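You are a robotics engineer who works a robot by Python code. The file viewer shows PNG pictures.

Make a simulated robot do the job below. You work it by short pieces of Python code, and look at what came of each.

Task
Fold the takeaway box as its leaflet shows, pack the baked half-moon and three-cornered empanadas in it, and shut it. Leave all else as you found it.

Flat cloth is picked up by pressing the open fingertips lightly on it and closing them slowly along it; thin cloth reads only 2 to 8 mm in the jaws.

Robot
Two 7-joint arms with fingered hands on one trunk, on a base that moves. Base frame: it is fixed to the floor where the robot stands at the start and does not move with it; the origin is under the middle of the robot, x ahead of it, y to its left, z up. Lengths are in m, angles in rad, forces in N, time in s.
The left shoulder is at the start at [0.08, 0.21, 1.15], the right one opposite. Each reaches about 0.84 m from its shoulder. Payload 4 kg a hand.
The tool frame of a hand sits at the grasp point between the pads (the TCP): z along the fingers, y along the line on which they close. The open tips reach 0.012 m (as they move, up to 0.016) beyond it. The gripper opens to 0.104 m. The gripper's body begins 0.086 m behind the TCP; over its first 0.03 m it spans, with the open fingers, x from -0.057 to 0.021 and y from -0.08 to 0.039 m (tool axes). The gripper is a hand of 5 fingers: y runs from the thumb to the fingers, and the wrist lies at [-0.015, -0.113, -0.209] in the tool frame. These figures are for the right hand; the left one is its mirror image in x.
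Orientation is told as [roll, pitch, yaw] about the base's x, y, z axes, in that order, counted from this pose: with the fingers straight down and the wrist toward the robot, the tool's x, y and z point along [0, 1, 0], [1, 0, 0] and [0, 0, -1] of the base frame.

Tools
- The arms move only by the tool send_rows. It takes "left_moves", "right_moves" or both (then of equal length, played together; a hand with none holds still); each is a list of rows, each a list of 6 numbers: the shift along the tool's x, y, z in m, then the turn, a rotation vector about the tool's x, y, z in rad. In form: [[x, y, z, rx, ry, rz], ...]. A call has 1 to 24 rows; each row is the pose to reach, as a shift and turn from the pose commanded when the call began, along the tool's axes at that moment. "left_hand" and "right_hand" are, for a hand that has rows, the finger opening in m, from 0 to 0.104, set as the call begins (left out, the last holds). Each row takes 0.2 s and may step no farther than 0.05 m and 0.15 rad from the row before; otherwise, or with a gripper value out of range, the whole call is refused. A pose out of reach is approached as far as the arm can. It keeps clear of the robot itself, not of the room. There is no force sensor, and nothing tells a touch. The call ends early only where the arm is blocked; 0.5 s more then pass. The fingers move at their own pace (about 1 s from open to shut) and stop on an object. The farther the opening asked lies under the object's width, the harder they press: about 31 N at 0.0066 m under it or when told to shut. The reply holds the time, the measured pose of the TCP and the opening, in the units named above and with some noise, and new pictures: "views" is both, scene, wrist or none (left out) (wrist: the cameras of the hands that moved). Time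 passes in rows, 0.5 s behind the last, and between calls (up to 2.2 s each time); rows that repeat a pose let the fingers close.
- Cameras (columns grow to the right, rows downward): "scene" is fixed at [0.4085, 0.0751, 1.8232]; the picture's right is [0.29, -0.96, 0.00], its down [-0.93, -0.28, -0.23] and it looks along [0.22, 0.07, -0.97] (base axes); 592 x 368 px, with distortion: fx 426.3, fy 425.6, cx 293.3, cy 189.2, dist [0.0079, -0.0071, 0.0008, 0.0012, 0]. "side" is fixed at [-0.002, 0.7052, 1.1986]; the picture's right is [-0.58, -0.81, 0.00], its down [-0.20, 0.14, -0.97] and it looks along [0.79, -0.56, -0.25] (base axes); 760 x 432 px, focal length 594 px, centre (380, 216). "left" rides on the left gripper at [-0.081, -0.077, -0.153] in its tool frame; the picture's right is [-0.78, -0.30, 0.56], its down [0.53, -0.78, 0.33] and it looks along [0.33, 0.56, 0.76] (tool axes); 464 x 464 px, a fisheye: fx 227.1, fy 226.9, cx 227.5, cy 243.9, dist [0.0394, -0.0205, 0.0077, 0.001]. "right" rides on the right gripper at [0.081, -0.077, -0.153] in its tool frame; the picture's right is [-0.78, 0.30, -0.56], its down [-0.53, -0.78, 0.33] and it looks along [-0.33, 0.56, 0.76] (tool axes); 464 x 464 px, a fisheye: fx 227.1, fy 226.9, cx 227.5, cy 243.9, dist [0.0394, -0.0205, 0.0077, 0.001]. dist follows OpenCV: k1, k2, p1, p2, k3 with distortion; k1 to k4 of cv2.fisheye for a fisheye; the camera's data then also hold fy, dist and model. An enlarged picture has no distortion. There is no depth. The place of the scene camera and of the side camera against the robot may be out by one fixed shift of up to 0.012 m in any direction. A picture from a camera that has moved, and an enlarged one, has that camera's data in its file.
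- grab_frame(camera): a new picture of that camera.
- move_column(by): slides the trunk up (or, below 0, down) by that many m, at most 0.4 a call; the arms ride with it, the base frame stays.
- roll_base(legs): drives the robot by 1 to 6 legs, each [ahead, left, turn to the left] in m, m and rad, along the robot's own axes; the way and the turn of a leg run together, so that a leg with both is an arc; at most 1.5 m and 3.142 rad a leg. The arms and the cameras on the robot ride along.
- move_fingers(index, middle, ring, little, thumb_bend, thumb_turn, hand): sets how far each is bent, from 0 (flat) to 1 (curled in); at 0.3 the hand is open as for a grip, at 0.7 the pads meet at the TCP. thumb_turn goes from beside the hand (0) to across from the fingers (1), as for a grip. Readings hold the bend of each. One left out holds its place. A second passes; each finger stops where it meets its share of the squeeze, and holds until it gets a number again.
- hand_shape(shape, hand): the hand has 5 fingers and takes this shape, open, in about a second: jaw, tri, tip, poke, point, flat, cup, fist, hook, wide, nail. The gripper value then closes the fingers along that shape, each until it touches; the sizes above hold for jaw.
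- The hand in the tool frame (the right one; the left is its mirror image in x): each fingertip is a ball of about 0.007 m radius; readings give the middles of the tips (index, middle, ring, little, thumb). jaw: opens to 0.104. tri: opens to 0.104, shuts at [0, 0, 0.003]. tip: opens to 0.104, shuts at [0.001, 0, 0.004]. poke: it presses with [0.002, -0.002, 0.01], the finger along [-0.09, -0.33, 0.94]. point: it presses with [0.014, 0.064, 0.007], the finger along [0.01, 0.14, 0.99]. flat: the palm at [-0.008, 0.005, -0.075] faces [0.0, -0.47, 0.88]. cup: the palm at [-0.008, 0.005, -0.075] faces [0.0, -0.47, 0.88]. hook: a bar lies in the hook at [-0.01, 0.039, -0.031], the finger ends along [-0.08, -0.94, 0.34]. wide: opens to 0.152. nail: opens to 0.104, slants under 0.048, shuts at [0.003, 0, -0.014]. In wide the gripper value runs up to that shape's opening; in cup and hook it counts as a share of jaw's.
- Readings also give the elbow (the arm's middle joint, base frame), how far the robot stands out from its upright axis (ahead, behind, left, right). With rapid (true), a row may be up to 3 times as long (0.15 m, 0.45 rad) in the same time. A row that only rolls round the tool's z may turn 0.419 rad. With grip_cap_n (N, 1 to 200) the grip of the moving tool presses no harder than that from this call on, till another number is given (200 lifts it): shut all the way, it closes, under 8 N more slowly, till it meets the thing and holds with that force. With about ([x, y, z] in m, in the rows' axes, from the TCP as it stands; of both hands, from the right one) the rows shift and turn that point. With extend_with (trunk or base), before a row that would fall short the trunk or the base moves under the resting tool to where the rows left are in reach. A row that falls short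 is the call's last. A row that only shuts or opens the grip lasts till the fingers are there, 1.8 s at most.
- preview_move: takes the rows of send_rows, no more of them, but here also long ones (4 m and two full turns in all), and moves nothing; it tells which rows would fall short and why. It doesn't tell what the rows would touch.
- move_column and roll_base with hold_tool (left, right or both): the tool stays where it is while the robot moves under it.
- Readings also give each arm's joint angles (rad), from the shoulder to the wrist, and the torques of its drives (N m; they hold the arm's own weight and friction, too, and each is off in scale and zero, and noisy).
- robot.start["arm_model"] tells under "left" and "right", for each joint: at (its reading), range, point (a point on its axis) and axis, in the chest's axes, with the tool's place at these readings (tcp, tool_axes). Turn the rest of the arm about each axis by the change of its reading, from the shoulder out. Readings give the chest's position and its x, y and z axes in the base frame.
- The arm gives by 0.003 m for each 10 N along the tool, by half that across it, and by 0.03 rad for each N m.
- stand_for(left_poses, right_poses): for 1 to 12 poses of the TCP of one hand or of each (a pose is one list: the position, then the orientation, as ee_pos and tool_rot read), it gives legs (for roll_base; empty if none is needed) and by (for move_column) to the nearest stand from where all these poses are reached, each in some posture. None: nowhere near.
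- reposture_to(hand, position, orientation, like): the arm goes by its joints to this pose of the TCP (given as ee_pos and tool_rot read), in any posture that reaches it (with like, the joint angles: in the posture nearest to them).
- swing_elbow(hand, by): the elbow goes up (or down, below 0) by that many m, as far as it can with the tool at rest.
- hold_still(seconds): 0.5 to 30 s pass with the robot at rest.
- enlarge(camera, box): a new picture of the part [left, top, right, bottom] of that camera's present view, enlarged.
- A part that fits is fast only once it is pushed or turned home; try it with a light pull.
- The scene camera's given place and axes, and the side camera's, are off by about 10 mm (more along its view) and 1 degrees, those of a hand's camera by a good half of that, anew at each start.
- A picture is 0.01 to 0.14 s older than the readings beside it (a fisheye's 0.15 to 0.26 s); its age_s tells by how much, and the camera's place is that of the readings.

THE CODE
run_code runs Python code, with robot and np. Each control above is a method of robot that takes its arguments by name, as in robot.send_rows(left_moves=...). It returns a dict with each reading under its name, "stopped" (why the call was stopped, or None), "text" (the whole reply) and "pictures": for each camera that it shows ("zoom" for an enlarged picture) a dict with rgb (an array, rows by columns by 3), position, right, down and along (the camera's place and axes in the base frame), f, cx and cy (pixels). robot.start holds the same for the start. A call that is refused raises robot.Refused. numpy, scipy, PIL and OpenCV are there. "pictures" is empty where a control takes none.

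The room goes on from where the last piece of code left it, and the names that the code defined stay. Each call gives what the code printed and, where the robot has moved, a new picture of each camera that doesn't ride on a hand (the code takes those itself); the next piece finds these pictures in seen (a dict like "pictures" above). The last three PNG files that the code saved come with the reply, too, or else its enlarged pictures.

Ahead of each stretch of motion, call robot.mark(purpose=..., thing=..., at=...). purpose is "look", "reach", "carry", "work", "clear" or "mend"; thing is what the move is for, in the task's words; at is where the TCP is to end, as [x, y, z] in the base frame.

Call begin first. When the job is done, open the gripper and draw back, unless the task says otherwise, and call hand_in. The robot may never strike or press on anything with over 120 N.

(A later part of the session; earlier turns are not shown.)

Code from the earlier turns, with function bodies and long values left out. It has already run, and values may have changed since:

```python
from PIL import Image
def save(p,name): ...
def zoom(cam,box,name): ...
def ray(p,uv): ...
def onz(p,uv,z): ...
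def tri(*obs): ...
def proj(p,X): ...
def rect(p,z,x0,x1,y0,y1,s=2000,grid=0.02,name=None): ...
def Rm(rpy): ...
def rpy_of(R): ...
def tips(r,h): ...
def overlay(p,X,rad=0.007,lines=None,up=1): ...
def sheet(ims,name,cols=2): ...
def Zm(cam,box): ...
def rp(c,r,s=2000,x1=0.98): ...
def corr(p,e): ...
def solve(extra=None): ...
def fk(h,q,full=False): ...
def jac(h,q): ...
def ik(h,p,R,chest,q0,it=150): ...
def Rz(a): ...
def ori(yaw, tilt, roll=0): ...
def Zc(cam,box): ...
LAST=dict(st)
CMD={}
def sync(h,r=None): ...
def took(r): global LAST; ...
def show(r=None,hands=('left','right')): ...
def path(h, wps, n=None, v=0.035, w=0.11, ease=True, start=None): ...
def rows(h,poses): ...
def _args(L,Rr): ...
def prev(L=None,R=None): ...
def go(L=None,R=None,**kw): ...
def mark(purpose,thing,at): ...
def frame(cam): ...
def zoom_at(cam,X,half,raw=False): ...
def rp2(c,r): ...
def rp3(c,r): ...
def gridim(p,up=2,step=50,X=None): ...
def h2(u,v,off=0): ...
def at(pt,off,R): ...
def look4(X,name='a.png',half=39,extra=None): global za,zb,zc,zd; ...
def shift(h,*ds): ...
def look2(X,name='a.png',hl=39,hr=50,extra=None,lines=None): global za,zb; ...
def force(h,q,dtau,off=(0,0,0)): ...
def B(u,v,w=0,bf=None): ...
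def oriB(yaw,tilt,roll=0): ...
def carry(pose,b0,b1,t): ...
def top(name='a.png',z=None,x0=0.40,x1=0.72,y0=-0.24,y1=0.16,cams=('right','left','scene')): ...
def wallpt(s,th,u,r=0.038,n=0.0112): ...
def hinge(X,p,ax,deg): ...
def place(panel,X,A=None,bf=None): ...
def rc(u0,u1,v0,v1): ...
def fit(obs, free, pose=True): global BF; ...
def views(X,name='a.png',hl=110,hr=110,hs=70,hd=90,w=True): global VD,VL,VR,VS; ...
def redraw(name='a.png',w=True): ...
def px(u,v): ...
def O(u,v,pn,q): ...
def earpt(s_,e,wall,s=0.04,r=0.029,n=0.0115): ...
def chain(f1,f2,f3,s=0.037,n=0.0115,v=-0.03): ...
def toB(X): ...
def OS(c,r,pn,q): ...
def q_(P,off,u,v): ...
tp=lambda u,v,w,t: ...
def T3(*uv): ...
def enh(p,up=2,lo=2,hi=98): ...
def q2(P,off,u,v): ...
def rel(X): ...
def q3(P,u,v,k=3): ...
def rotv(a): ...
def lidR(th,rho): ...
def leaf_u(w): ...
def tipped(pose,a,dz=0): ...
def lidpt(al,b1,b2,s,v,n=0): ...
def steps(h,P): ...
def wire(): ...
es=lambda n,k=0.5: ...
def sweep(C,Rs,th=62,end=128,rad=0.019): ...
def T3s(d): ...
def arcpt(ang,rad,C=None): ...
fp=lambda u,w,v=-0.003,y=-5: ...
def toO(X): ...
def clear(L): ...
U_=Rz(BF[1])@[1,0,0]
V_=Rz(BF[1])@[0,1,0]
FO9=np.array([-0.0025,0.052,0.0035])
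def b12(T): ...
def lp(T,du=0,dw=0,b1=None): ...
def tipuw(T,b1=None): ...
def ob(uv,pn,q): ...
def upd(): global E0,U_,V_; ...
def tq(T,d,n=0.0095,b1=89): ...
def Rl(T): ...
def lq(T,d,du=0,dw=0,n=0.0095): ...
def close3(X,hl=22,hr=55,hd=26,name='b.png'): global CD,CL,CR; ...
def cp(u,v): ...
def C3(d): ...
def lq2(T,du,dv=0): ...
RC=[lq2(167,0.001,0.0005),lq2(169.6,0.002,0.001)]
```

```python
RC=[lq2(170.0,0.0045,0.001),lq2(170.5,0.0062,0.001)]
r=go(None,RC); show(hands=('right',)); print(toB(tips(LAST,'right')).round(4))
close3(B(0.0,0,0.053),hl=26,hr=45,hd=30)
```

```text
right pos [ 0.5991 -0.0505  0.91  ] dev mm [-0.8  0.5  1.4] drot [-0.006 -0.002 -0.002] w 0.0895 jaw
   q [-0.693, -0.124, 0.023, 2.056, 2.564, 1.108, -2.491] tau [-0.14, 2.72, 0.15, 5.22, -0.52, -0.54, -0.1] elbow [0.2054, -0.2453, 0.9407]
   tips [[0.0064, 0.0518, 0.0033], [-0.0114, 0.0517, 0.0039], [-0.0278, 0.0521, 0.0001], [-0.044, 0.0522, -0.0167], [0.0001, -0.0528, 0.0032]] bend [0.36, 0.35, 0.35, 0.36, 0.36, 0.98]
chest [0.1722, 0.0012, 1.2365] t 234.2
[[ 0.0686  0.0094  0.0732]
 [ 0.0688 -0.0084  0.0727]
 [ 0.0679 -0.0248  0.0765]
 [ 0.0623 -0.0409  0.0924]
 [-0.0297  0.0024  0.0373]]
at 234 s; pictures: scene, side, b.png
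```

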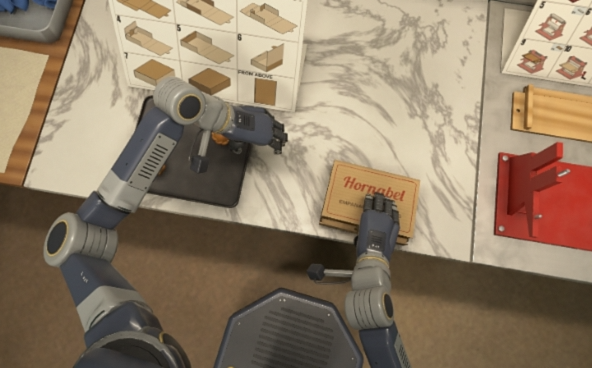

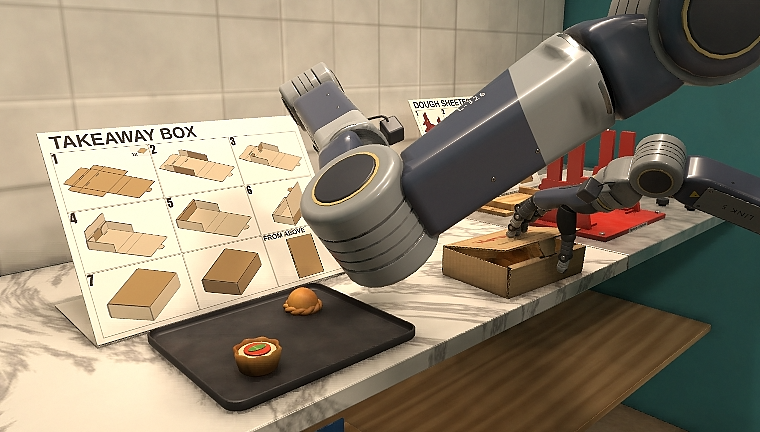

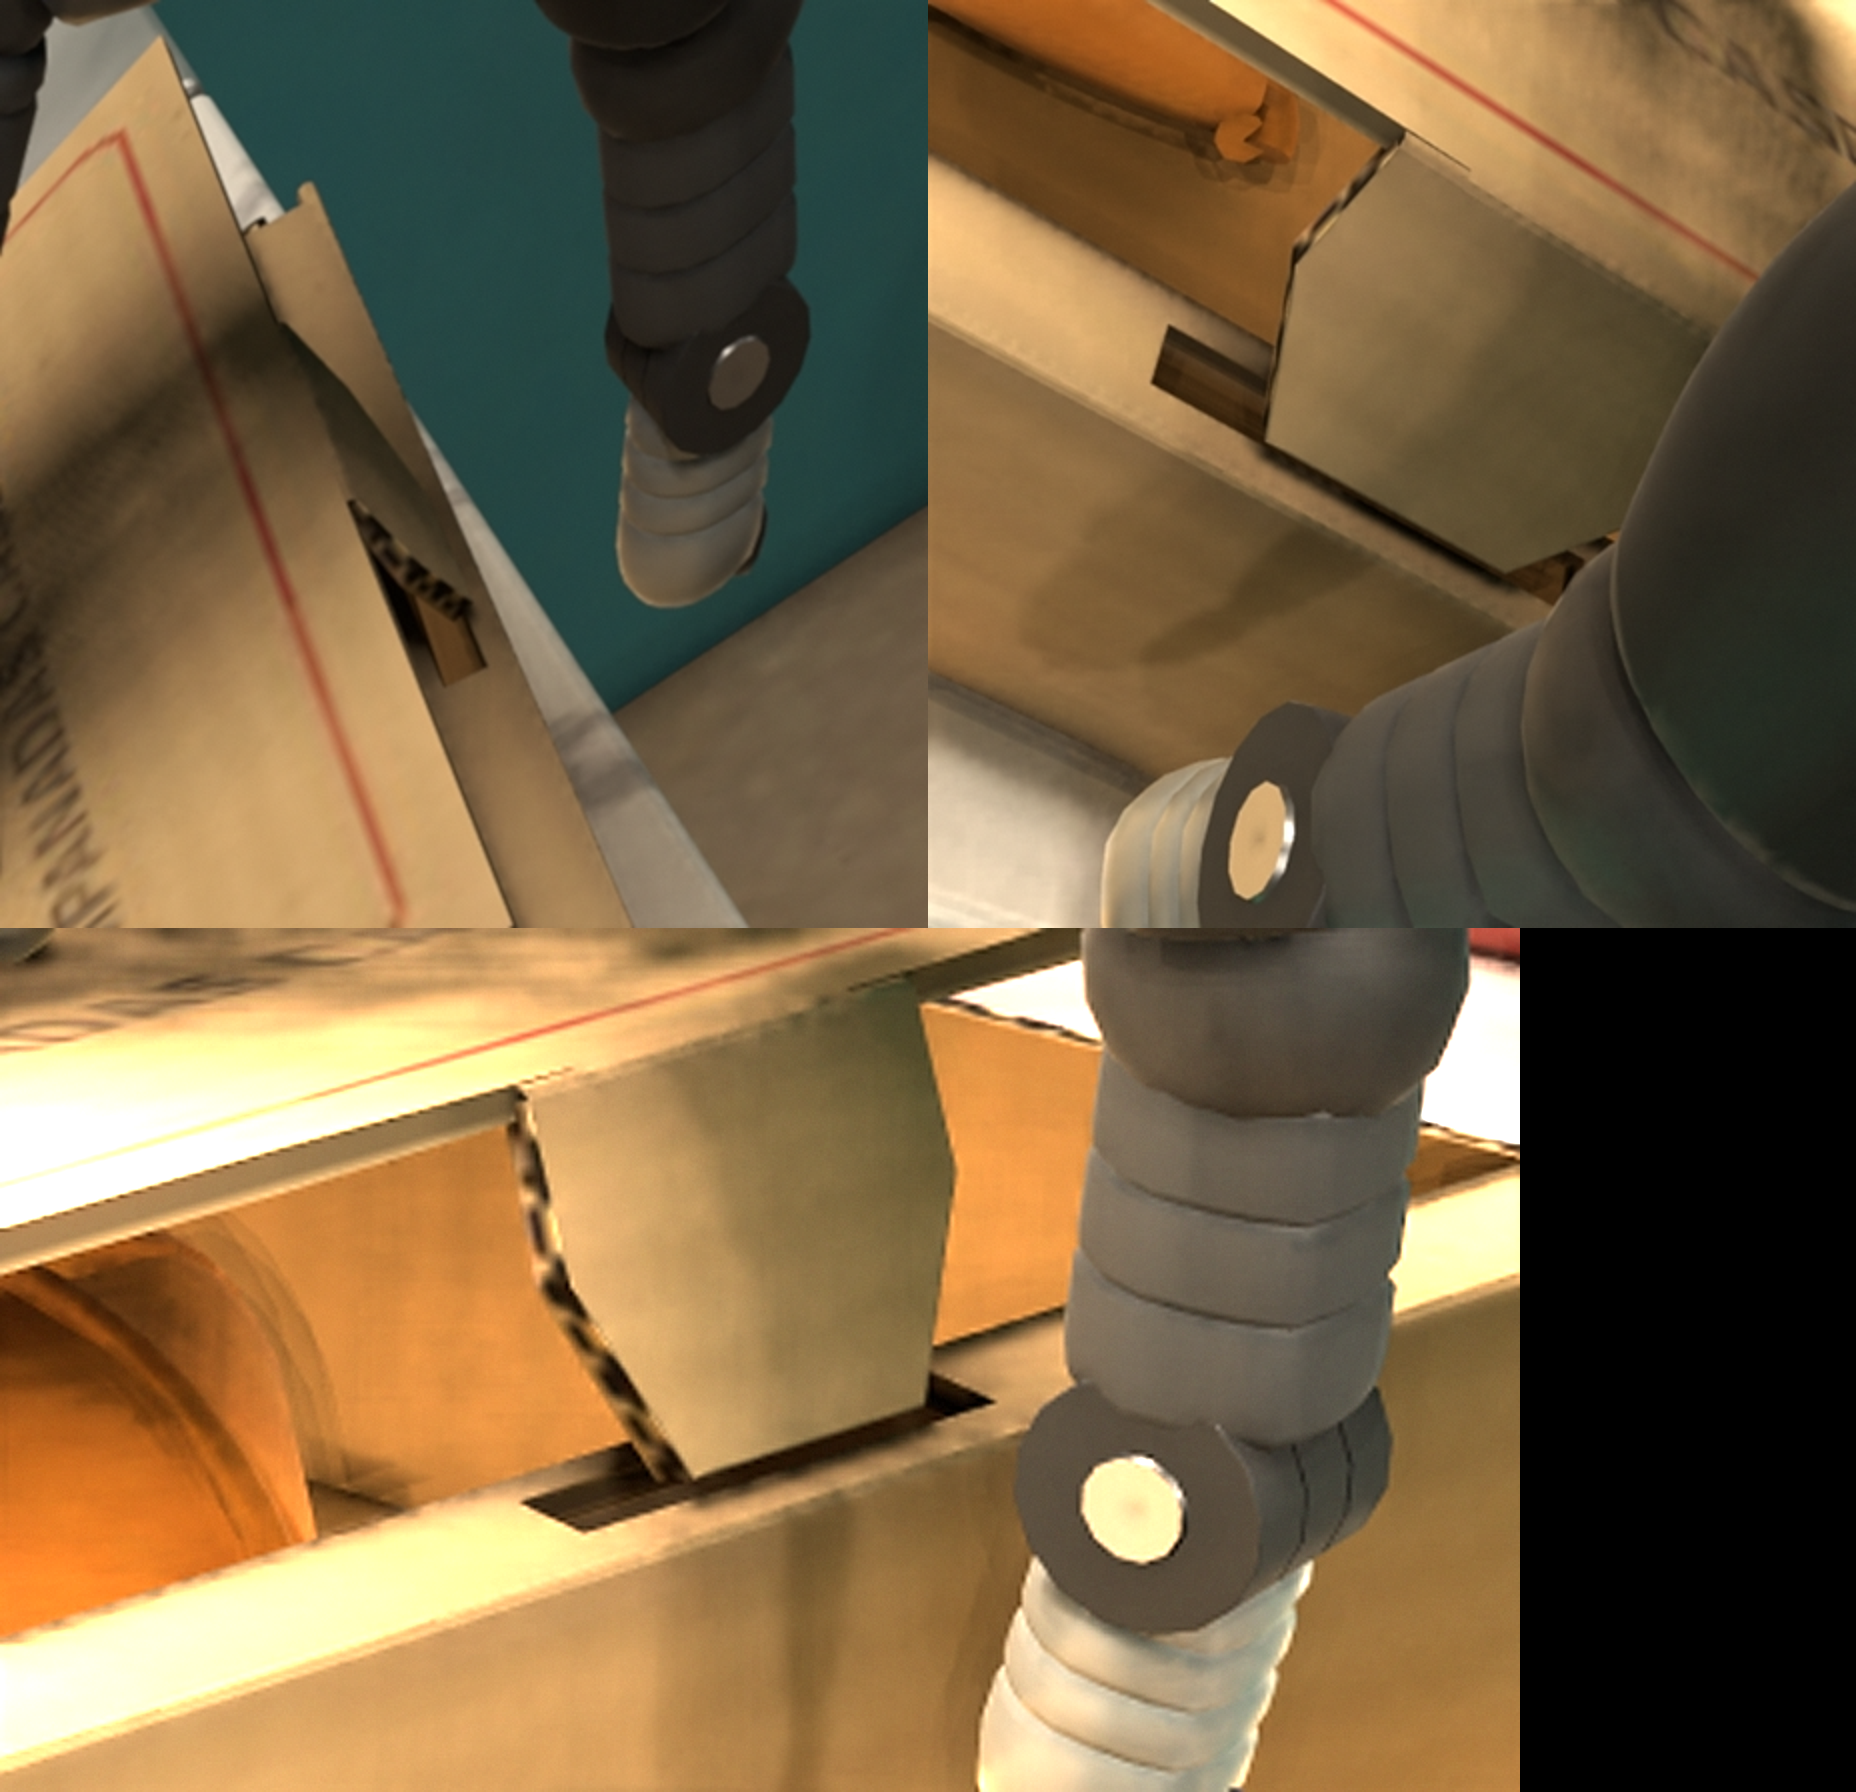

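```python
o=C3({'tipL outer':[(473,606),(1268,440),(696,1476)],'tipL inner':[(455,619),(1263,421),(666,1482)],'tipR outer':[(1506,573),(924,1406)],
'slot L front':[(487,666),(1151,382),(585,1532)],'slot L back':[(446,686),(1169,325),(522,1503)],'root L outer':[(351,500),(1405,131),(524,1089)]})
X=B(0.062,0,0.072)
a=zoom_at('left',X,24); b=zoom_at('side',B(0.03,0,0.075),48); c=zoom_at('right',X,40)
S=Image.new('RGB',(1856,928+864)); S.paste(overlay(a,tips(LAST,'right'),up=2),(0,0)); S.paste(overlay(c,tips(LAST,'right'),up=2),(928,0)); S.paste(overlay(b,tips(LAST,'right'),up=2),(0,928)); S.save('a.png')
```

```text
tipL outer [-1.9  8.6 47. ] [0.0016 0.0011 0.0008]
tipL inner [ 0.3  8.5 46.2] [0.0011 0.0008 0.0006]
tipR outer [ -0.7 -17.4  46.7] [0.0005 0.0005]
slot L front [-0.9 18.5 45.2] [0.0012 0.0008 0.0006]
slot L back [ 4.  18.4 45.9] [0.0012 0.0009 0.0006]
root L outer [ 7.2 17.1 72.7] [0.0013 0.001  0.0003]
at 234 s; pictures: a.png
```

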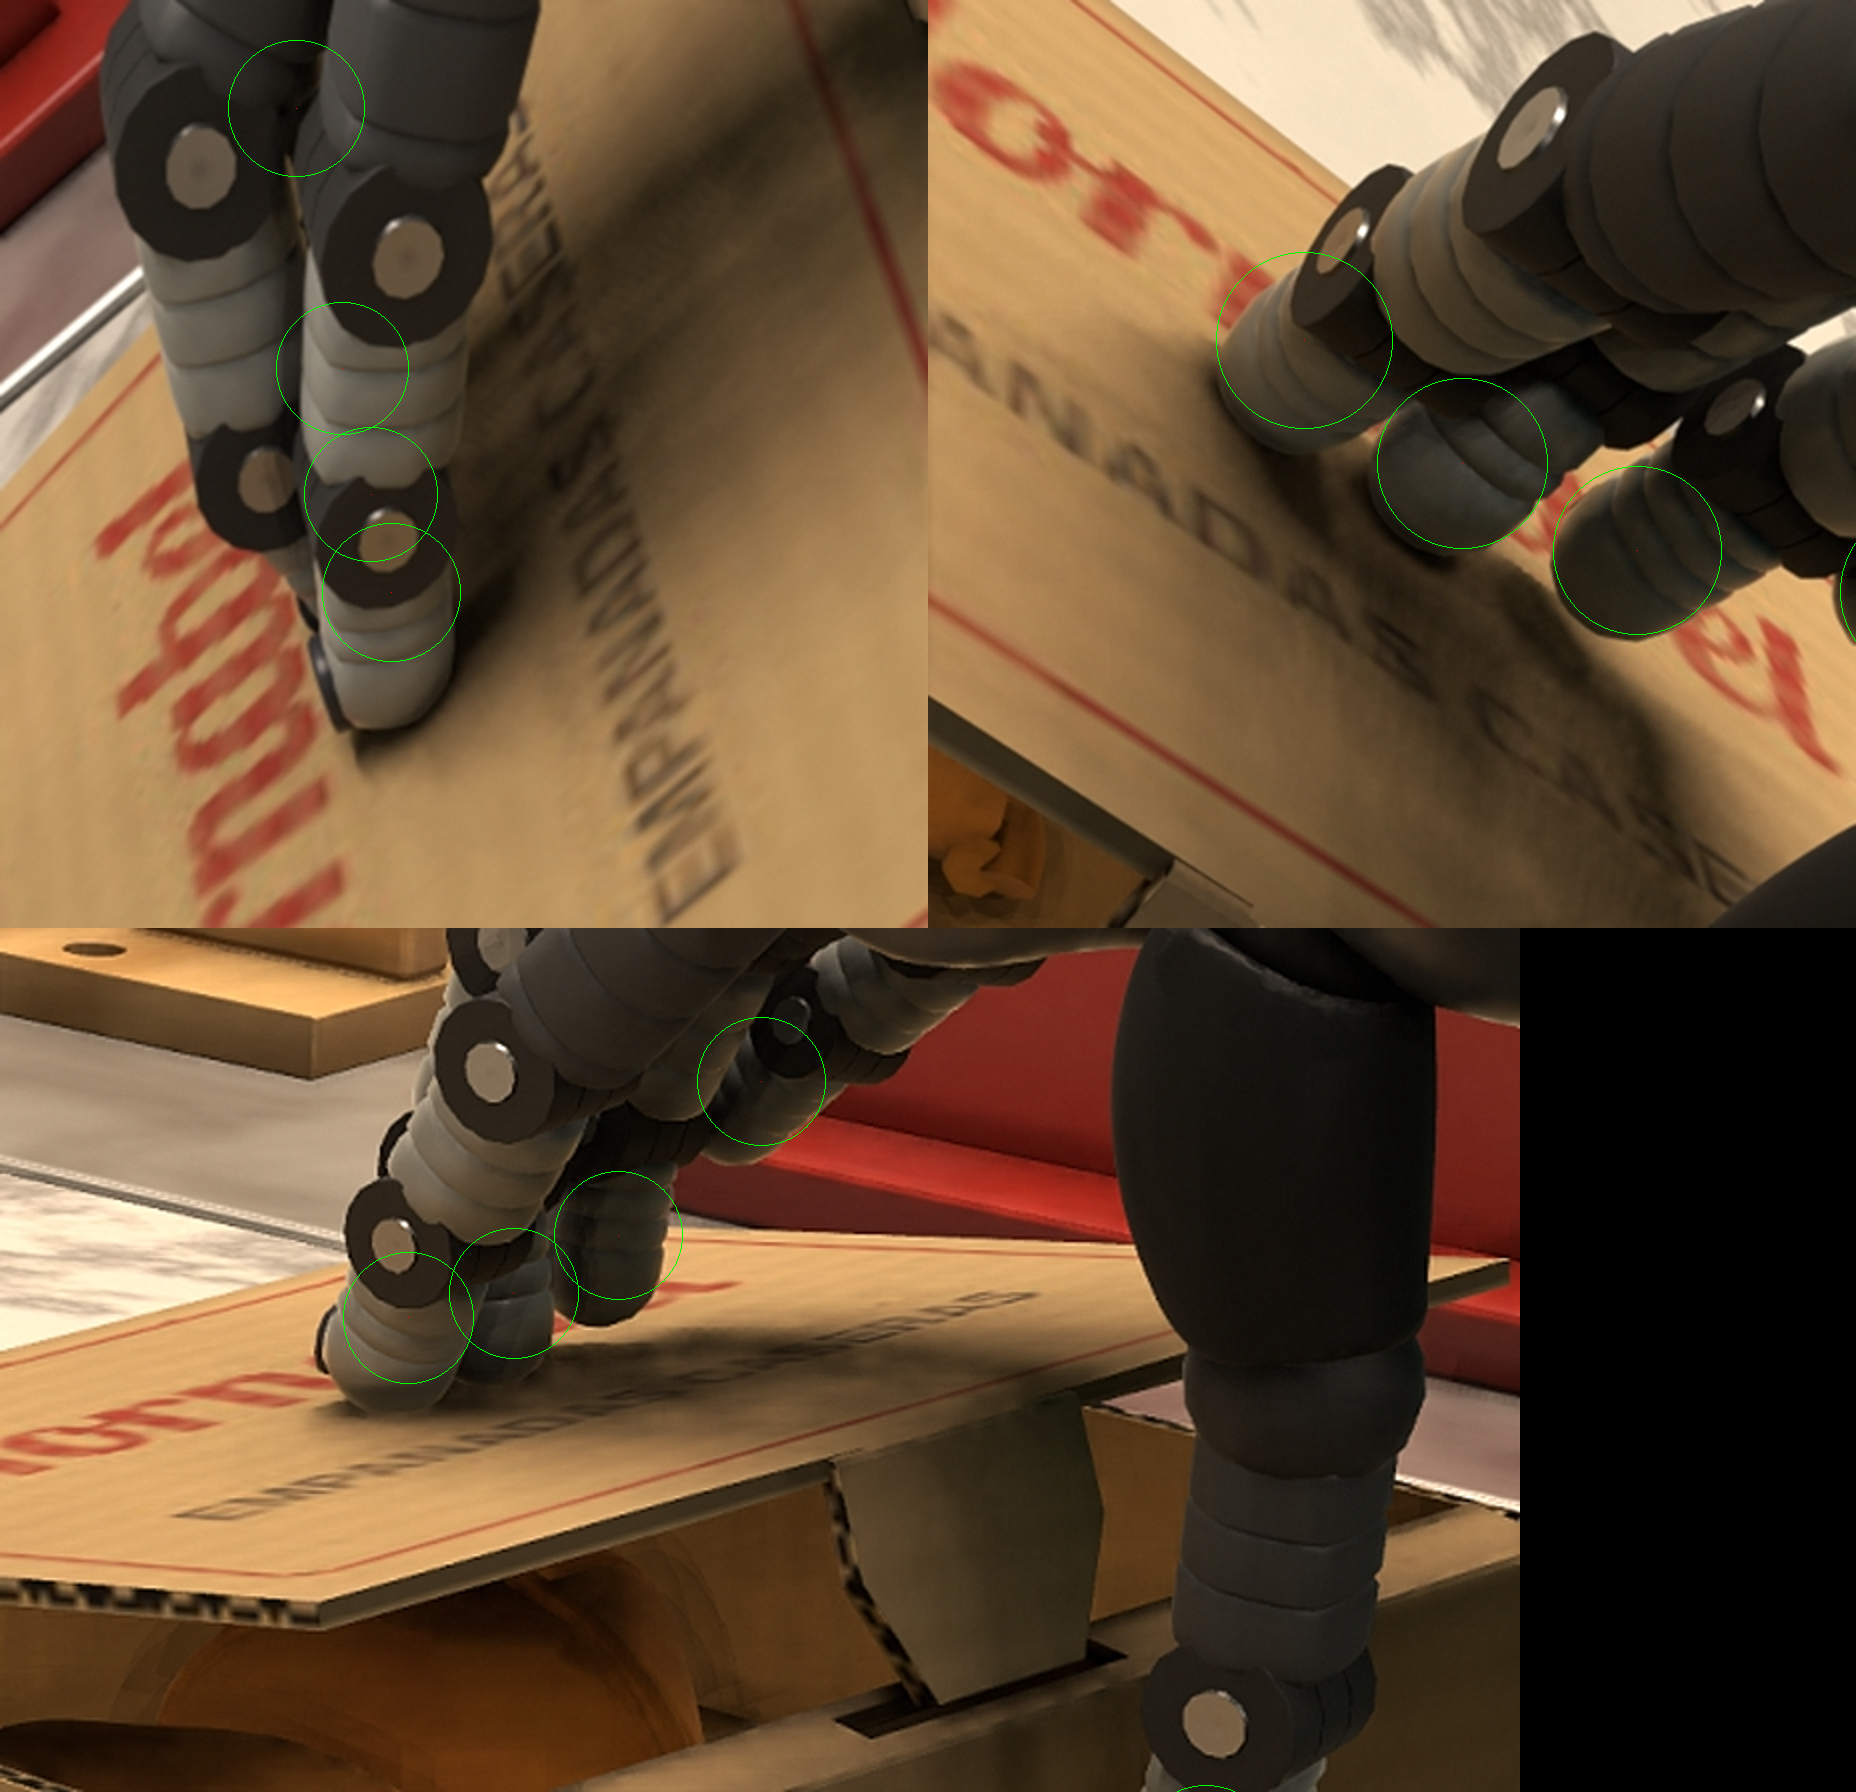

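```python
print(toB(tri(cp(672,556),cp(1042,1742))[0]),toB(tips(LAST,'right'))[4])
FP=FO9+[0,0,0.003]
p,R=CMD['right']; piv=p+R@FP
RC=[at(piv+[0,0,dz],FP,oriB(0.4,t)) for t,dz in ((17,0.0002),(11,0.0004),(7.5,0.0004))]
nxt=[(RC[-1][0]+0.006*U_+[0,0,-0.016],RC[-1][1])]
print(steps('right',RC)); r=prev(None,RC+nxt)
if 'every row is in reach' in r['text']:
    mark('work','takeaway box lid tongue',RC[-1][0])
    r=go(None,RC); print(toB(tips(LAST,'right')).round(4))
    r=took(robot.move_fingers(hand='right',thumb_bend=0.555)); show(hands=('right',)); print(toB(tips(LAST,'right')).round(4))
    close3(B(0.0,0,0.053),hl=26,hr=45,hd=30)
```

```text
[-0.0251  0.0047  0.0344] [-0.0297  0.0024  0.0373]
(np.float64(0.006), 0.105)
every row is in reach
right fingertips at the last pose, as now bent (base frame): [[0.656, -0.04, 0.907], [0.657, -0.057, 0.907], [0.657, -0.074, 0.911], [0.656, -0.089, 0.928], [0.552, -0.052, 0.895]]
[[ 0.0695  0.0095  0.0738]
 [ 0.0708 -0.0076  0.073 ]
 [ 0.0695 -0.0247  0.077 ]
 [ 0.0673 -0.0409  0.0937]
 [-0.0342  0.0027  0.0596]]
right pos [ 0.598  -0.0501  0.9216] dev mm [-0.6  1.   1.2] drot [-0.006 -0.001 -0.004] w 0.0651 fingers
   q [-0.646, 0.082, 0.065, 2.051, 2.768, 1.436, -2.7] tau [-0.03, 4.09, -0.17, 4.73, -0.26, -0.47, -0.07] elbow [0.2521, -0.2073, 0.9356]
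   tips [[0.0064, 0.0518, 0.0033], [-0.0107, 0.0529, 0.0043], [-0.0278, 0.0521, 0.0001], [-0.044, 0.0522, -0.0167], [0.0037, -0.028, 0.003]] bend [0.36, 0.35, 0.35, 0.36, 0.5, 0.98]
chest [0.1726, 0.0014, 1.2381] t 236.2
[[ 0.0695  0.0097  0.0736]
 [ 0.0708 -0.0074  0.0729]
 [ 0.0695 -0.0244  0.077 ]
 [ 0.0674 -0.0405  0.0938]
 [-0.0096  0.0067  0.0634]]
at 236 s; pictures: scene, side, b.png
```

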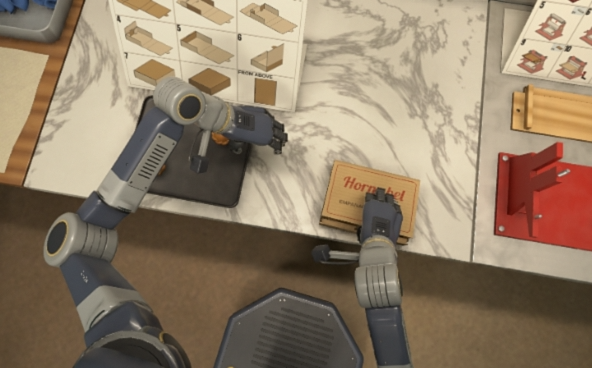

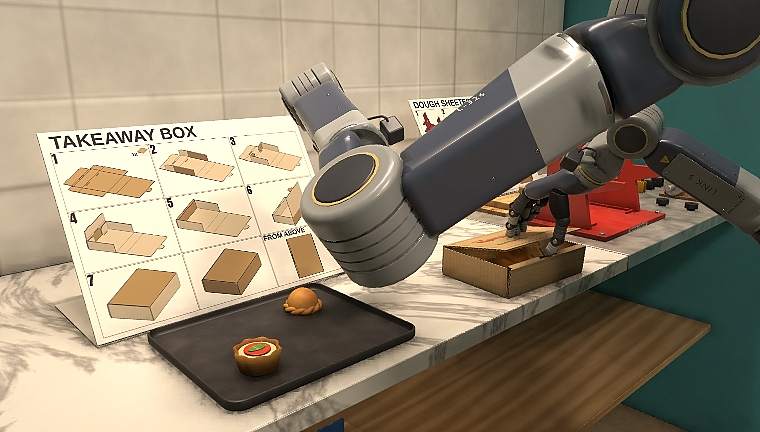

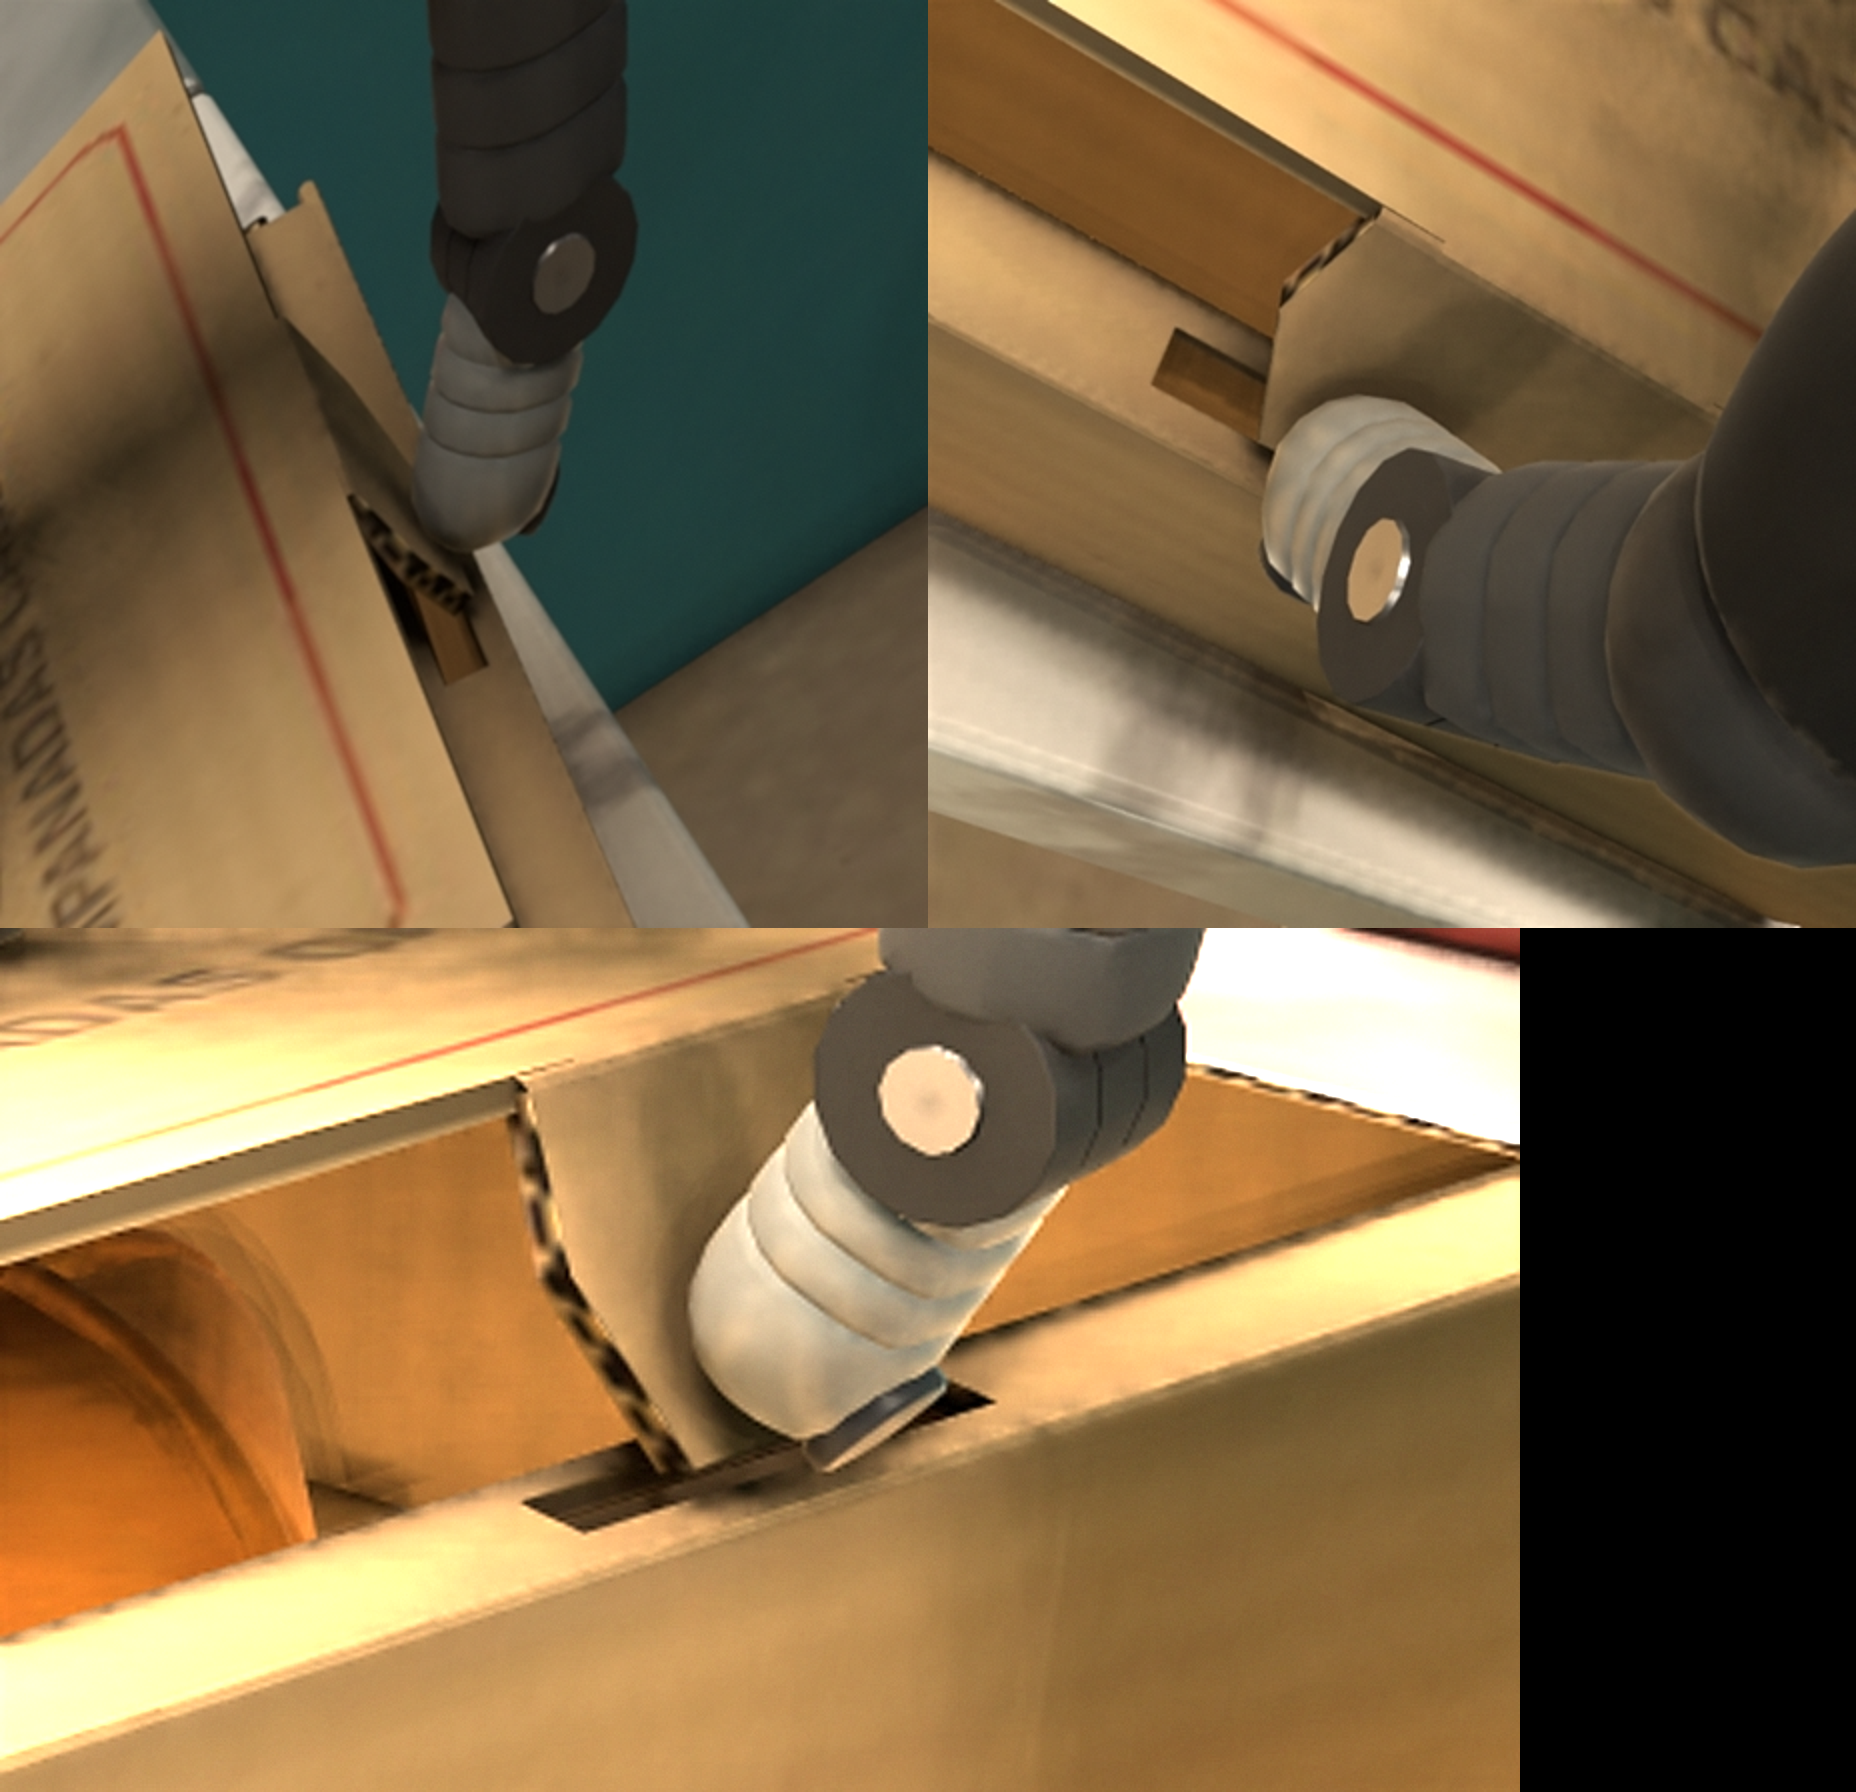

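```python
o=C3({'thumb':[(476,491),(800,1322)],'thumb3':[(476,491),(800,1322),(1358,492)],'tipL outer':[(473,602),(1261,443),(696,1467)],'root L outer':[(350,495),(1381,208),(524,1078)],
'slot L front':[(488,665),(1152,383),(585,1532)],'slot L back':[(446,685),(1176,328),(522,1503)]})
a=o['tipL outer'][[0,2]];b=o['root L outer'][[0,2]];d=(b-a)/np.linalg.norm(b-a);n=np.array([-d[1],d[0]])
for k in('thumb','thumb3'): print(k,(o[k][[0,2]]-a)@n,(o[k][[0,2]]-a)@d)
print(r['text'])
```

```text
thumb [-6.6  6.8 58. ] [0.001 0.001]
thumb3 [-6.9  4.8 57.1] [0.0014 0.0016 0.0016]
tipL outer [-2.9  9.5 47.5] [0.0012 0.0014 0.0013]
root L outer [ 6.4 17.8 73.1] [0.0008 0.0009 0.001 ]
slot L front [-1.9 19.4 45.3] [0.0008 0.0012 0.001 ]
slot L back [ 3.1 19.3 46. ] [0.0007 0.0012 0.001 ]
thumb 0.0070242846513058005 0.00860050768932385
thumb3 0.006997700780822628 0.0076360645940011075
clock: 236.2
left_ee_pos: [0.6746, 0.2145, 0.9546]
left_tool_rot: [-0.005, -0.002, -1.257]
left_width: 0.0697
left_shape: jaw
left_bend: [0.44, 0.43, 0.44, 0.46, 0.43, 0.99]
left_fingertips: [[-0.006, 0.0412, 0.0042], [0.0107, 0.0426, 0.0037], [0.0275, 0.0415, -0.0004], [0.0415, 0.041, -0.0116], [-0.0004, -0.0419, 0.0024]]
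left_joint angles: [0.951, 1.049, -1.201, 1.435, 1.503, -1.424, -0.923]
left_joint torques: [-0.44, 10.59, 3.7, 3.25, 0.73, 0.58, -0.05]
left_elbow: [0.3791, 0.4294, 1.0805]
right_ee_pos: [0.598, -0.0501, 0.9216]
right_tool_rot: [-0.006, -0.132, 0.053]
right_width: 0.0651
right_shape: fingers
right_bend: [0.36, 0.35, 0.35, 0.36, 0.5, 0.98]
right_fingertips: [[0.0064, 0.0518, 0.0033], [-0.0107, 0.0529, 0.0043], [-0.0278, 0.0521, 0.0001], [-0.044, 0.0522, -0.0167], [0.0037, -0.028, 0.003]]
right_joint angles: [-0.646, 0.082, 0.065, 2.051, 2.768, 1.436, -2.7]
right_joint torques: [-0.03, 4.09, -0.17, 4.73, -0.26, -0.47, -0.07]
right_elbow: [0.2521, -0.2073, 0.9356]
trunk travel left (down, up): [-0.612, 0.228]
robot x, y, heading: [0.1672, 0.0004, 0.001]
stands out: [0.572, 0.27, 0.503, 0.299]
chest position: [0.1726, 0.0014, 1.2381]
chest axes: [[1.0, 0.0023, -0.0021], [-0.0023, 1.0, -0.0008], [0.0021, 0.0008, 1.0]]
at 236 s; pictures: none, as the robot has not moved
```

```python
RC=shift('right',0.0022*U_+[0,0,-0.0009])
r=go(None,RC); show(hands=('right',)); print(toB(tips(LAST,'right')).round(4))
close3(B(0.0,0,0.053),hl=26,hr=45,hd=30)
```

```text
right pos [ 0.6001 -0.0501  0.9193] dev mm [-0.7  0.9 -0.2] drot [-0.006 -0.001 -0.004] w 0.0651 fingers
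   q [-0.644, 0.087, 0.066, 2.044, 2.77, 1.431, -2.704] tau [0.45, 4.12, 0.37, 4.91, -0.31, -0.57, -0.15] elbow [0.2526, -0.2058, 0.9383]
   tips [[0.0064, 0.0518, 0.0033], [-0.0106, 0.0519, 0.004], [-0.0278, 0.0521, 0.0001], [-0.044, 0.0522, -0.0167], [0.0037, -0.028, 0.003]] bend [0.36, 0.36, 0.35, 0.36, 0.51, 0.98]
chest [0.1722, 0.0014, 1.2381] t 236.9
[[ 0.0716  0.0096  0.0713]
 [ 0.0718 -0.0074  0.0707]
 [ 0.0716 -0.0245  0.0747]
 [ 0.0695 -0.0407  0.0915]
 [-0.0075  0.0066  0.0611]]
at 237 s; pictures: scene, side, b.png
```

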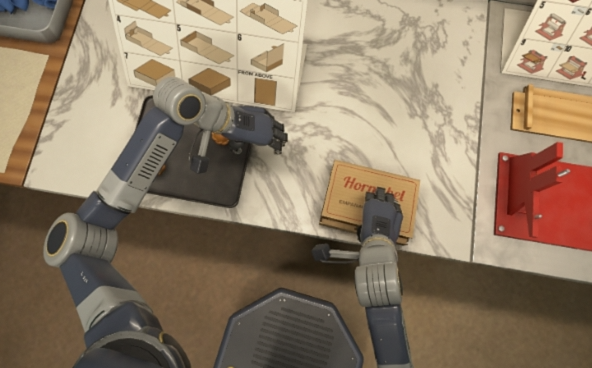

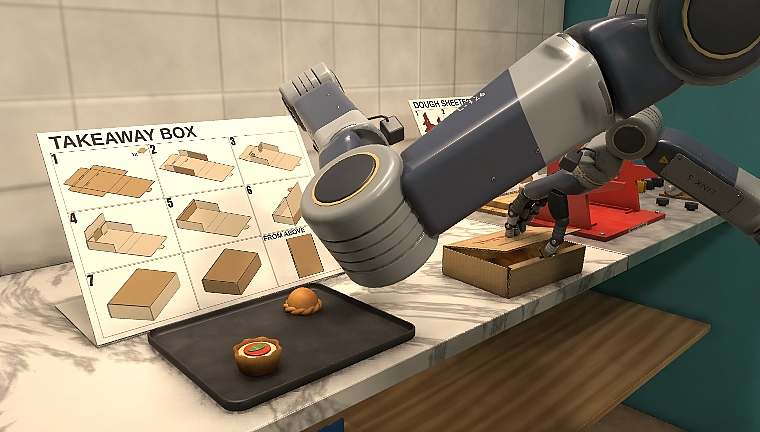

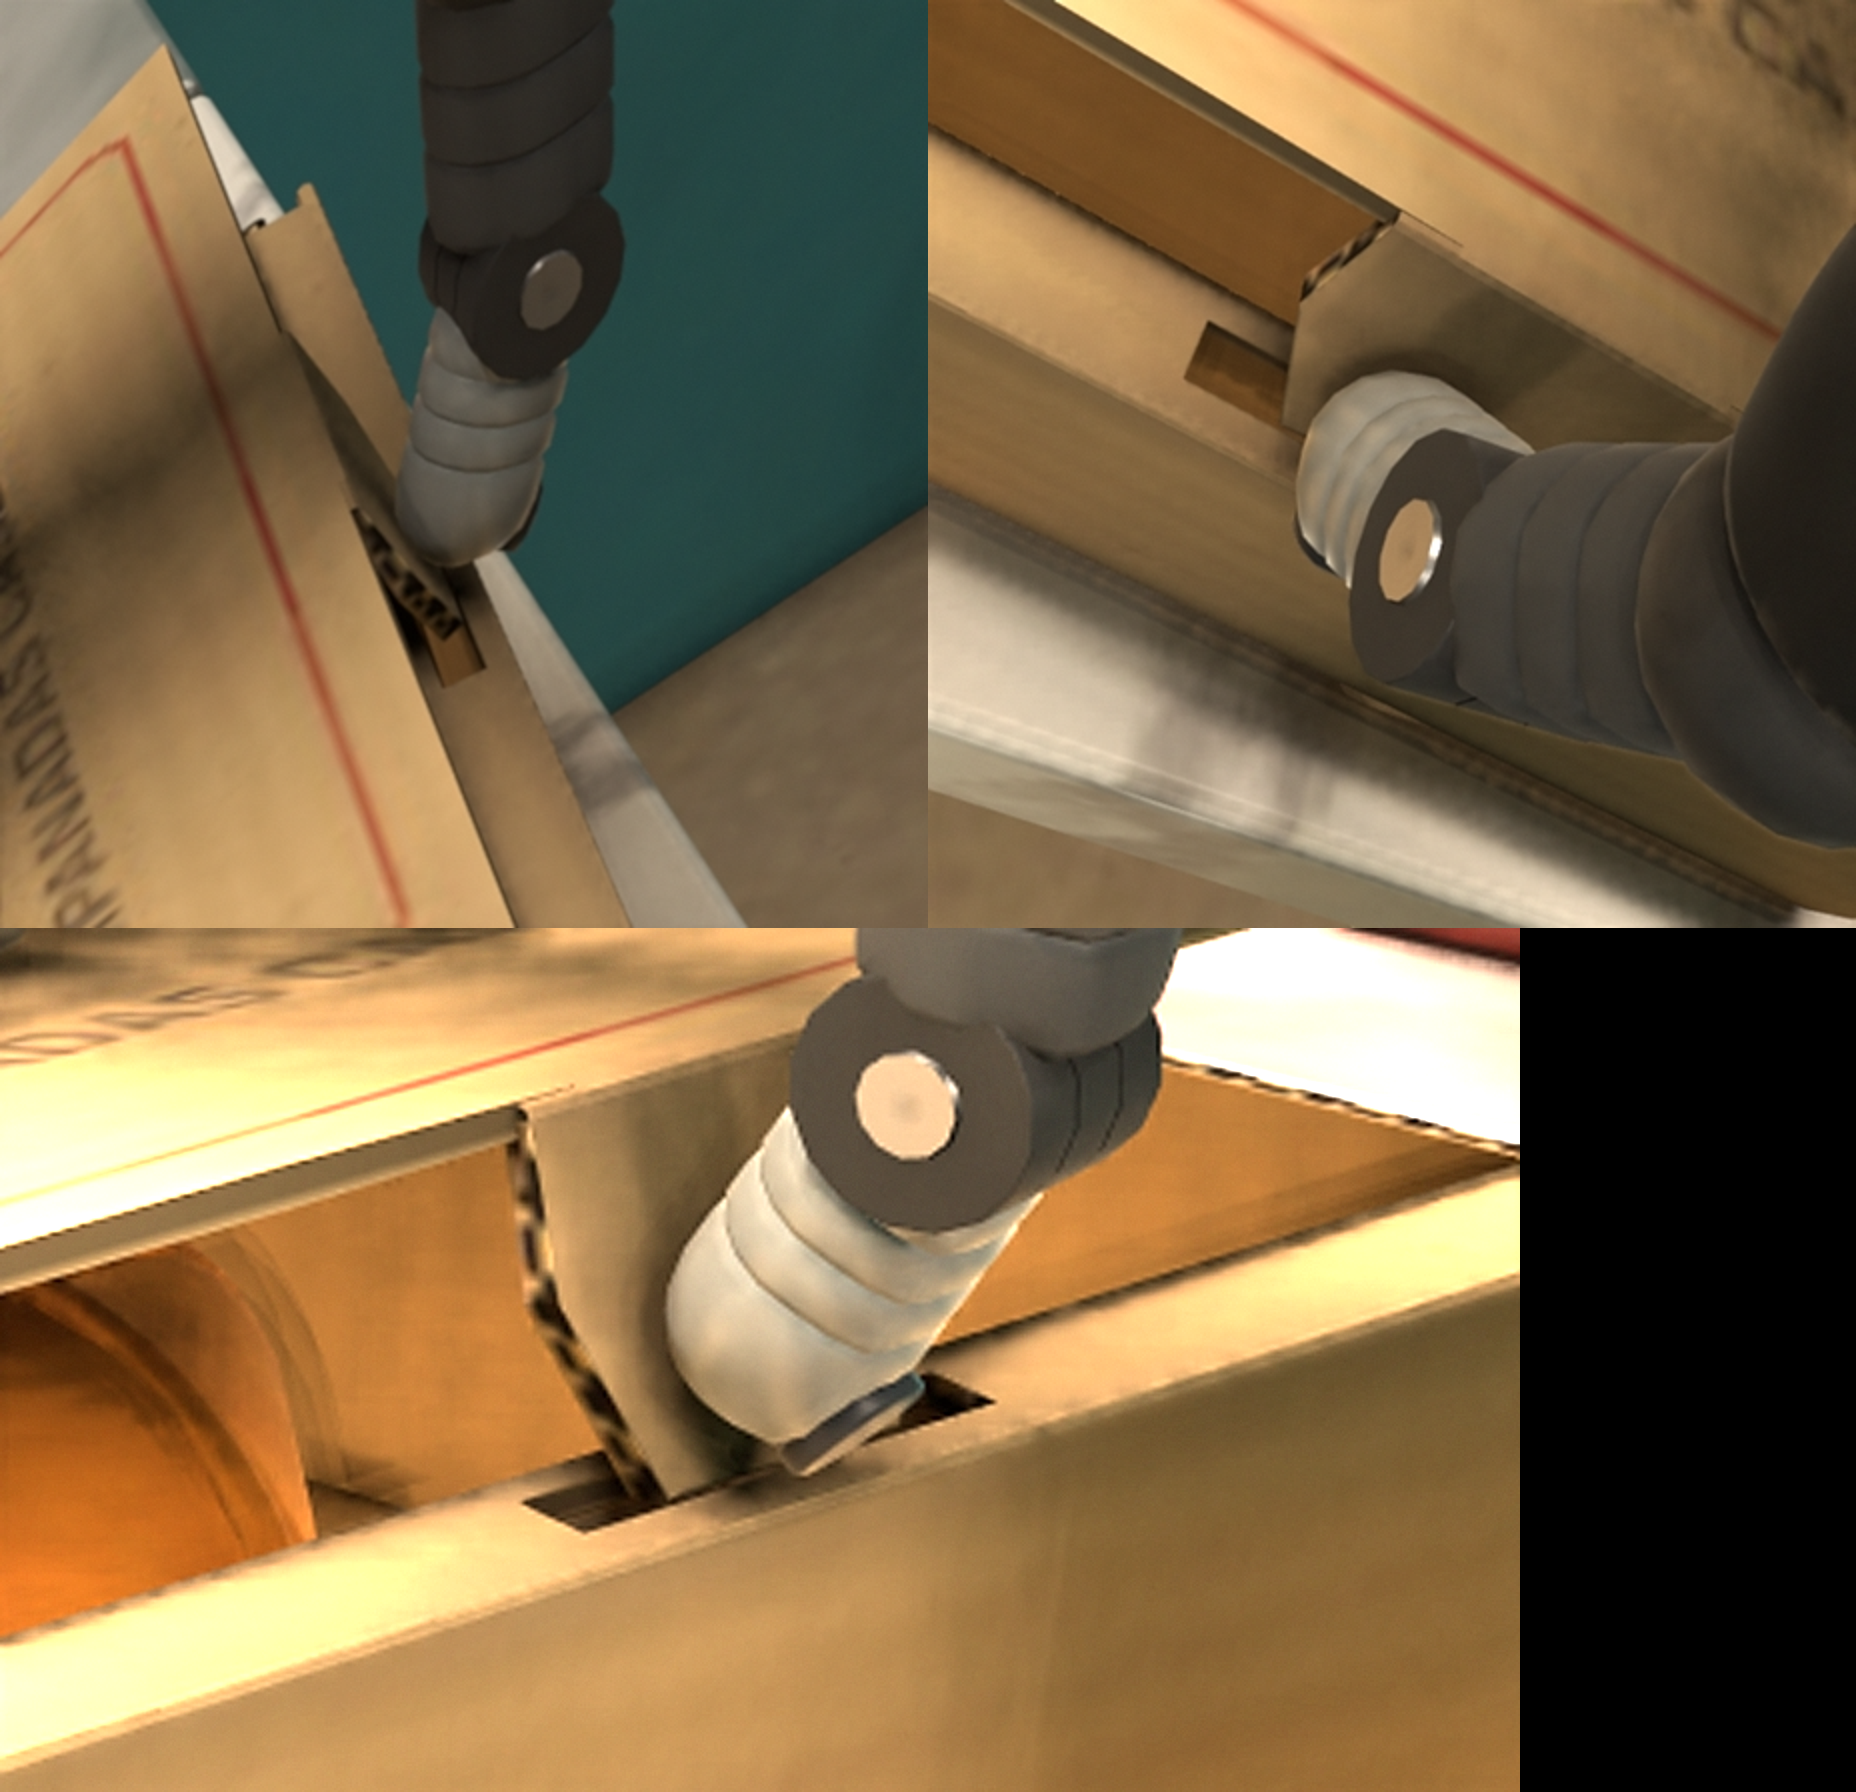

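```python
p,R=CMD['right']; piv=p+R@FP
RC=[at(piv+0.0003*U_+[0,0,-0.002],FP,oriB(0.4,6.7)),at(piv+0.0005*U_+[0,0,-0.0045],FP,oriB(0.4,5.6))]
r=prev(None,RC)
if 'every row is in reach' in r['text']:
    r=go(None,RC); show(hands=('right',)); print(toB(tips(LAST,'right')).round(4))
    close3(B(0.0,0,0.053),hl=26,hr=45,hd=30)
```

```text
every row is in reach
right fingertips at the last pose, as now bent (base frame): [[0.653, -0.041, 0.918], [0.654, -0.058, 0.918], [0.655, -0.075, 0.922], [0.654, -0.09, 0.939], [0.574, -0.047, 0.911]]
right pos [ 0.6006 -0.0504  0.9183] dev mm [-0.7  0.5  1.6] drot [ 0.001 -0.01  -0.002] w 0.0631 fingers
   q [-0.634, 0.106, 0.075, 2.033, 2.793, 1.456, -2.719] tau [0.31, 4.35, 0.52, 3.85, -0.33, -0.31, -0.09] elbow [0.2585, -0.2029, 0.934]
   tips [[0.0064, 0.0518, 0.0033], [-0.0117, 0.0528, 0.003], [-0.0278, 0.0521, 0.0001], [-0.044, 0.0522, -0.0167], [0.0027, -0.0258, 0.0024]] bend [0.36, 0.35, 0.35, 0.36, 0.53, 0.98]
chest [0.1723, 0.0017, 1.2381] t 237.7
[[ 0.0721  0.0094  0.0691]
 [ 0.0732 -0.0087  0.0695]
 [ 0.0723 -0.0248  0.0723]
 [ 0.0706 -0.041   0.089 ]
 [-0.0051  0.0053  0.0616]]
at 238 s; pictures: scene, side, b.png
```

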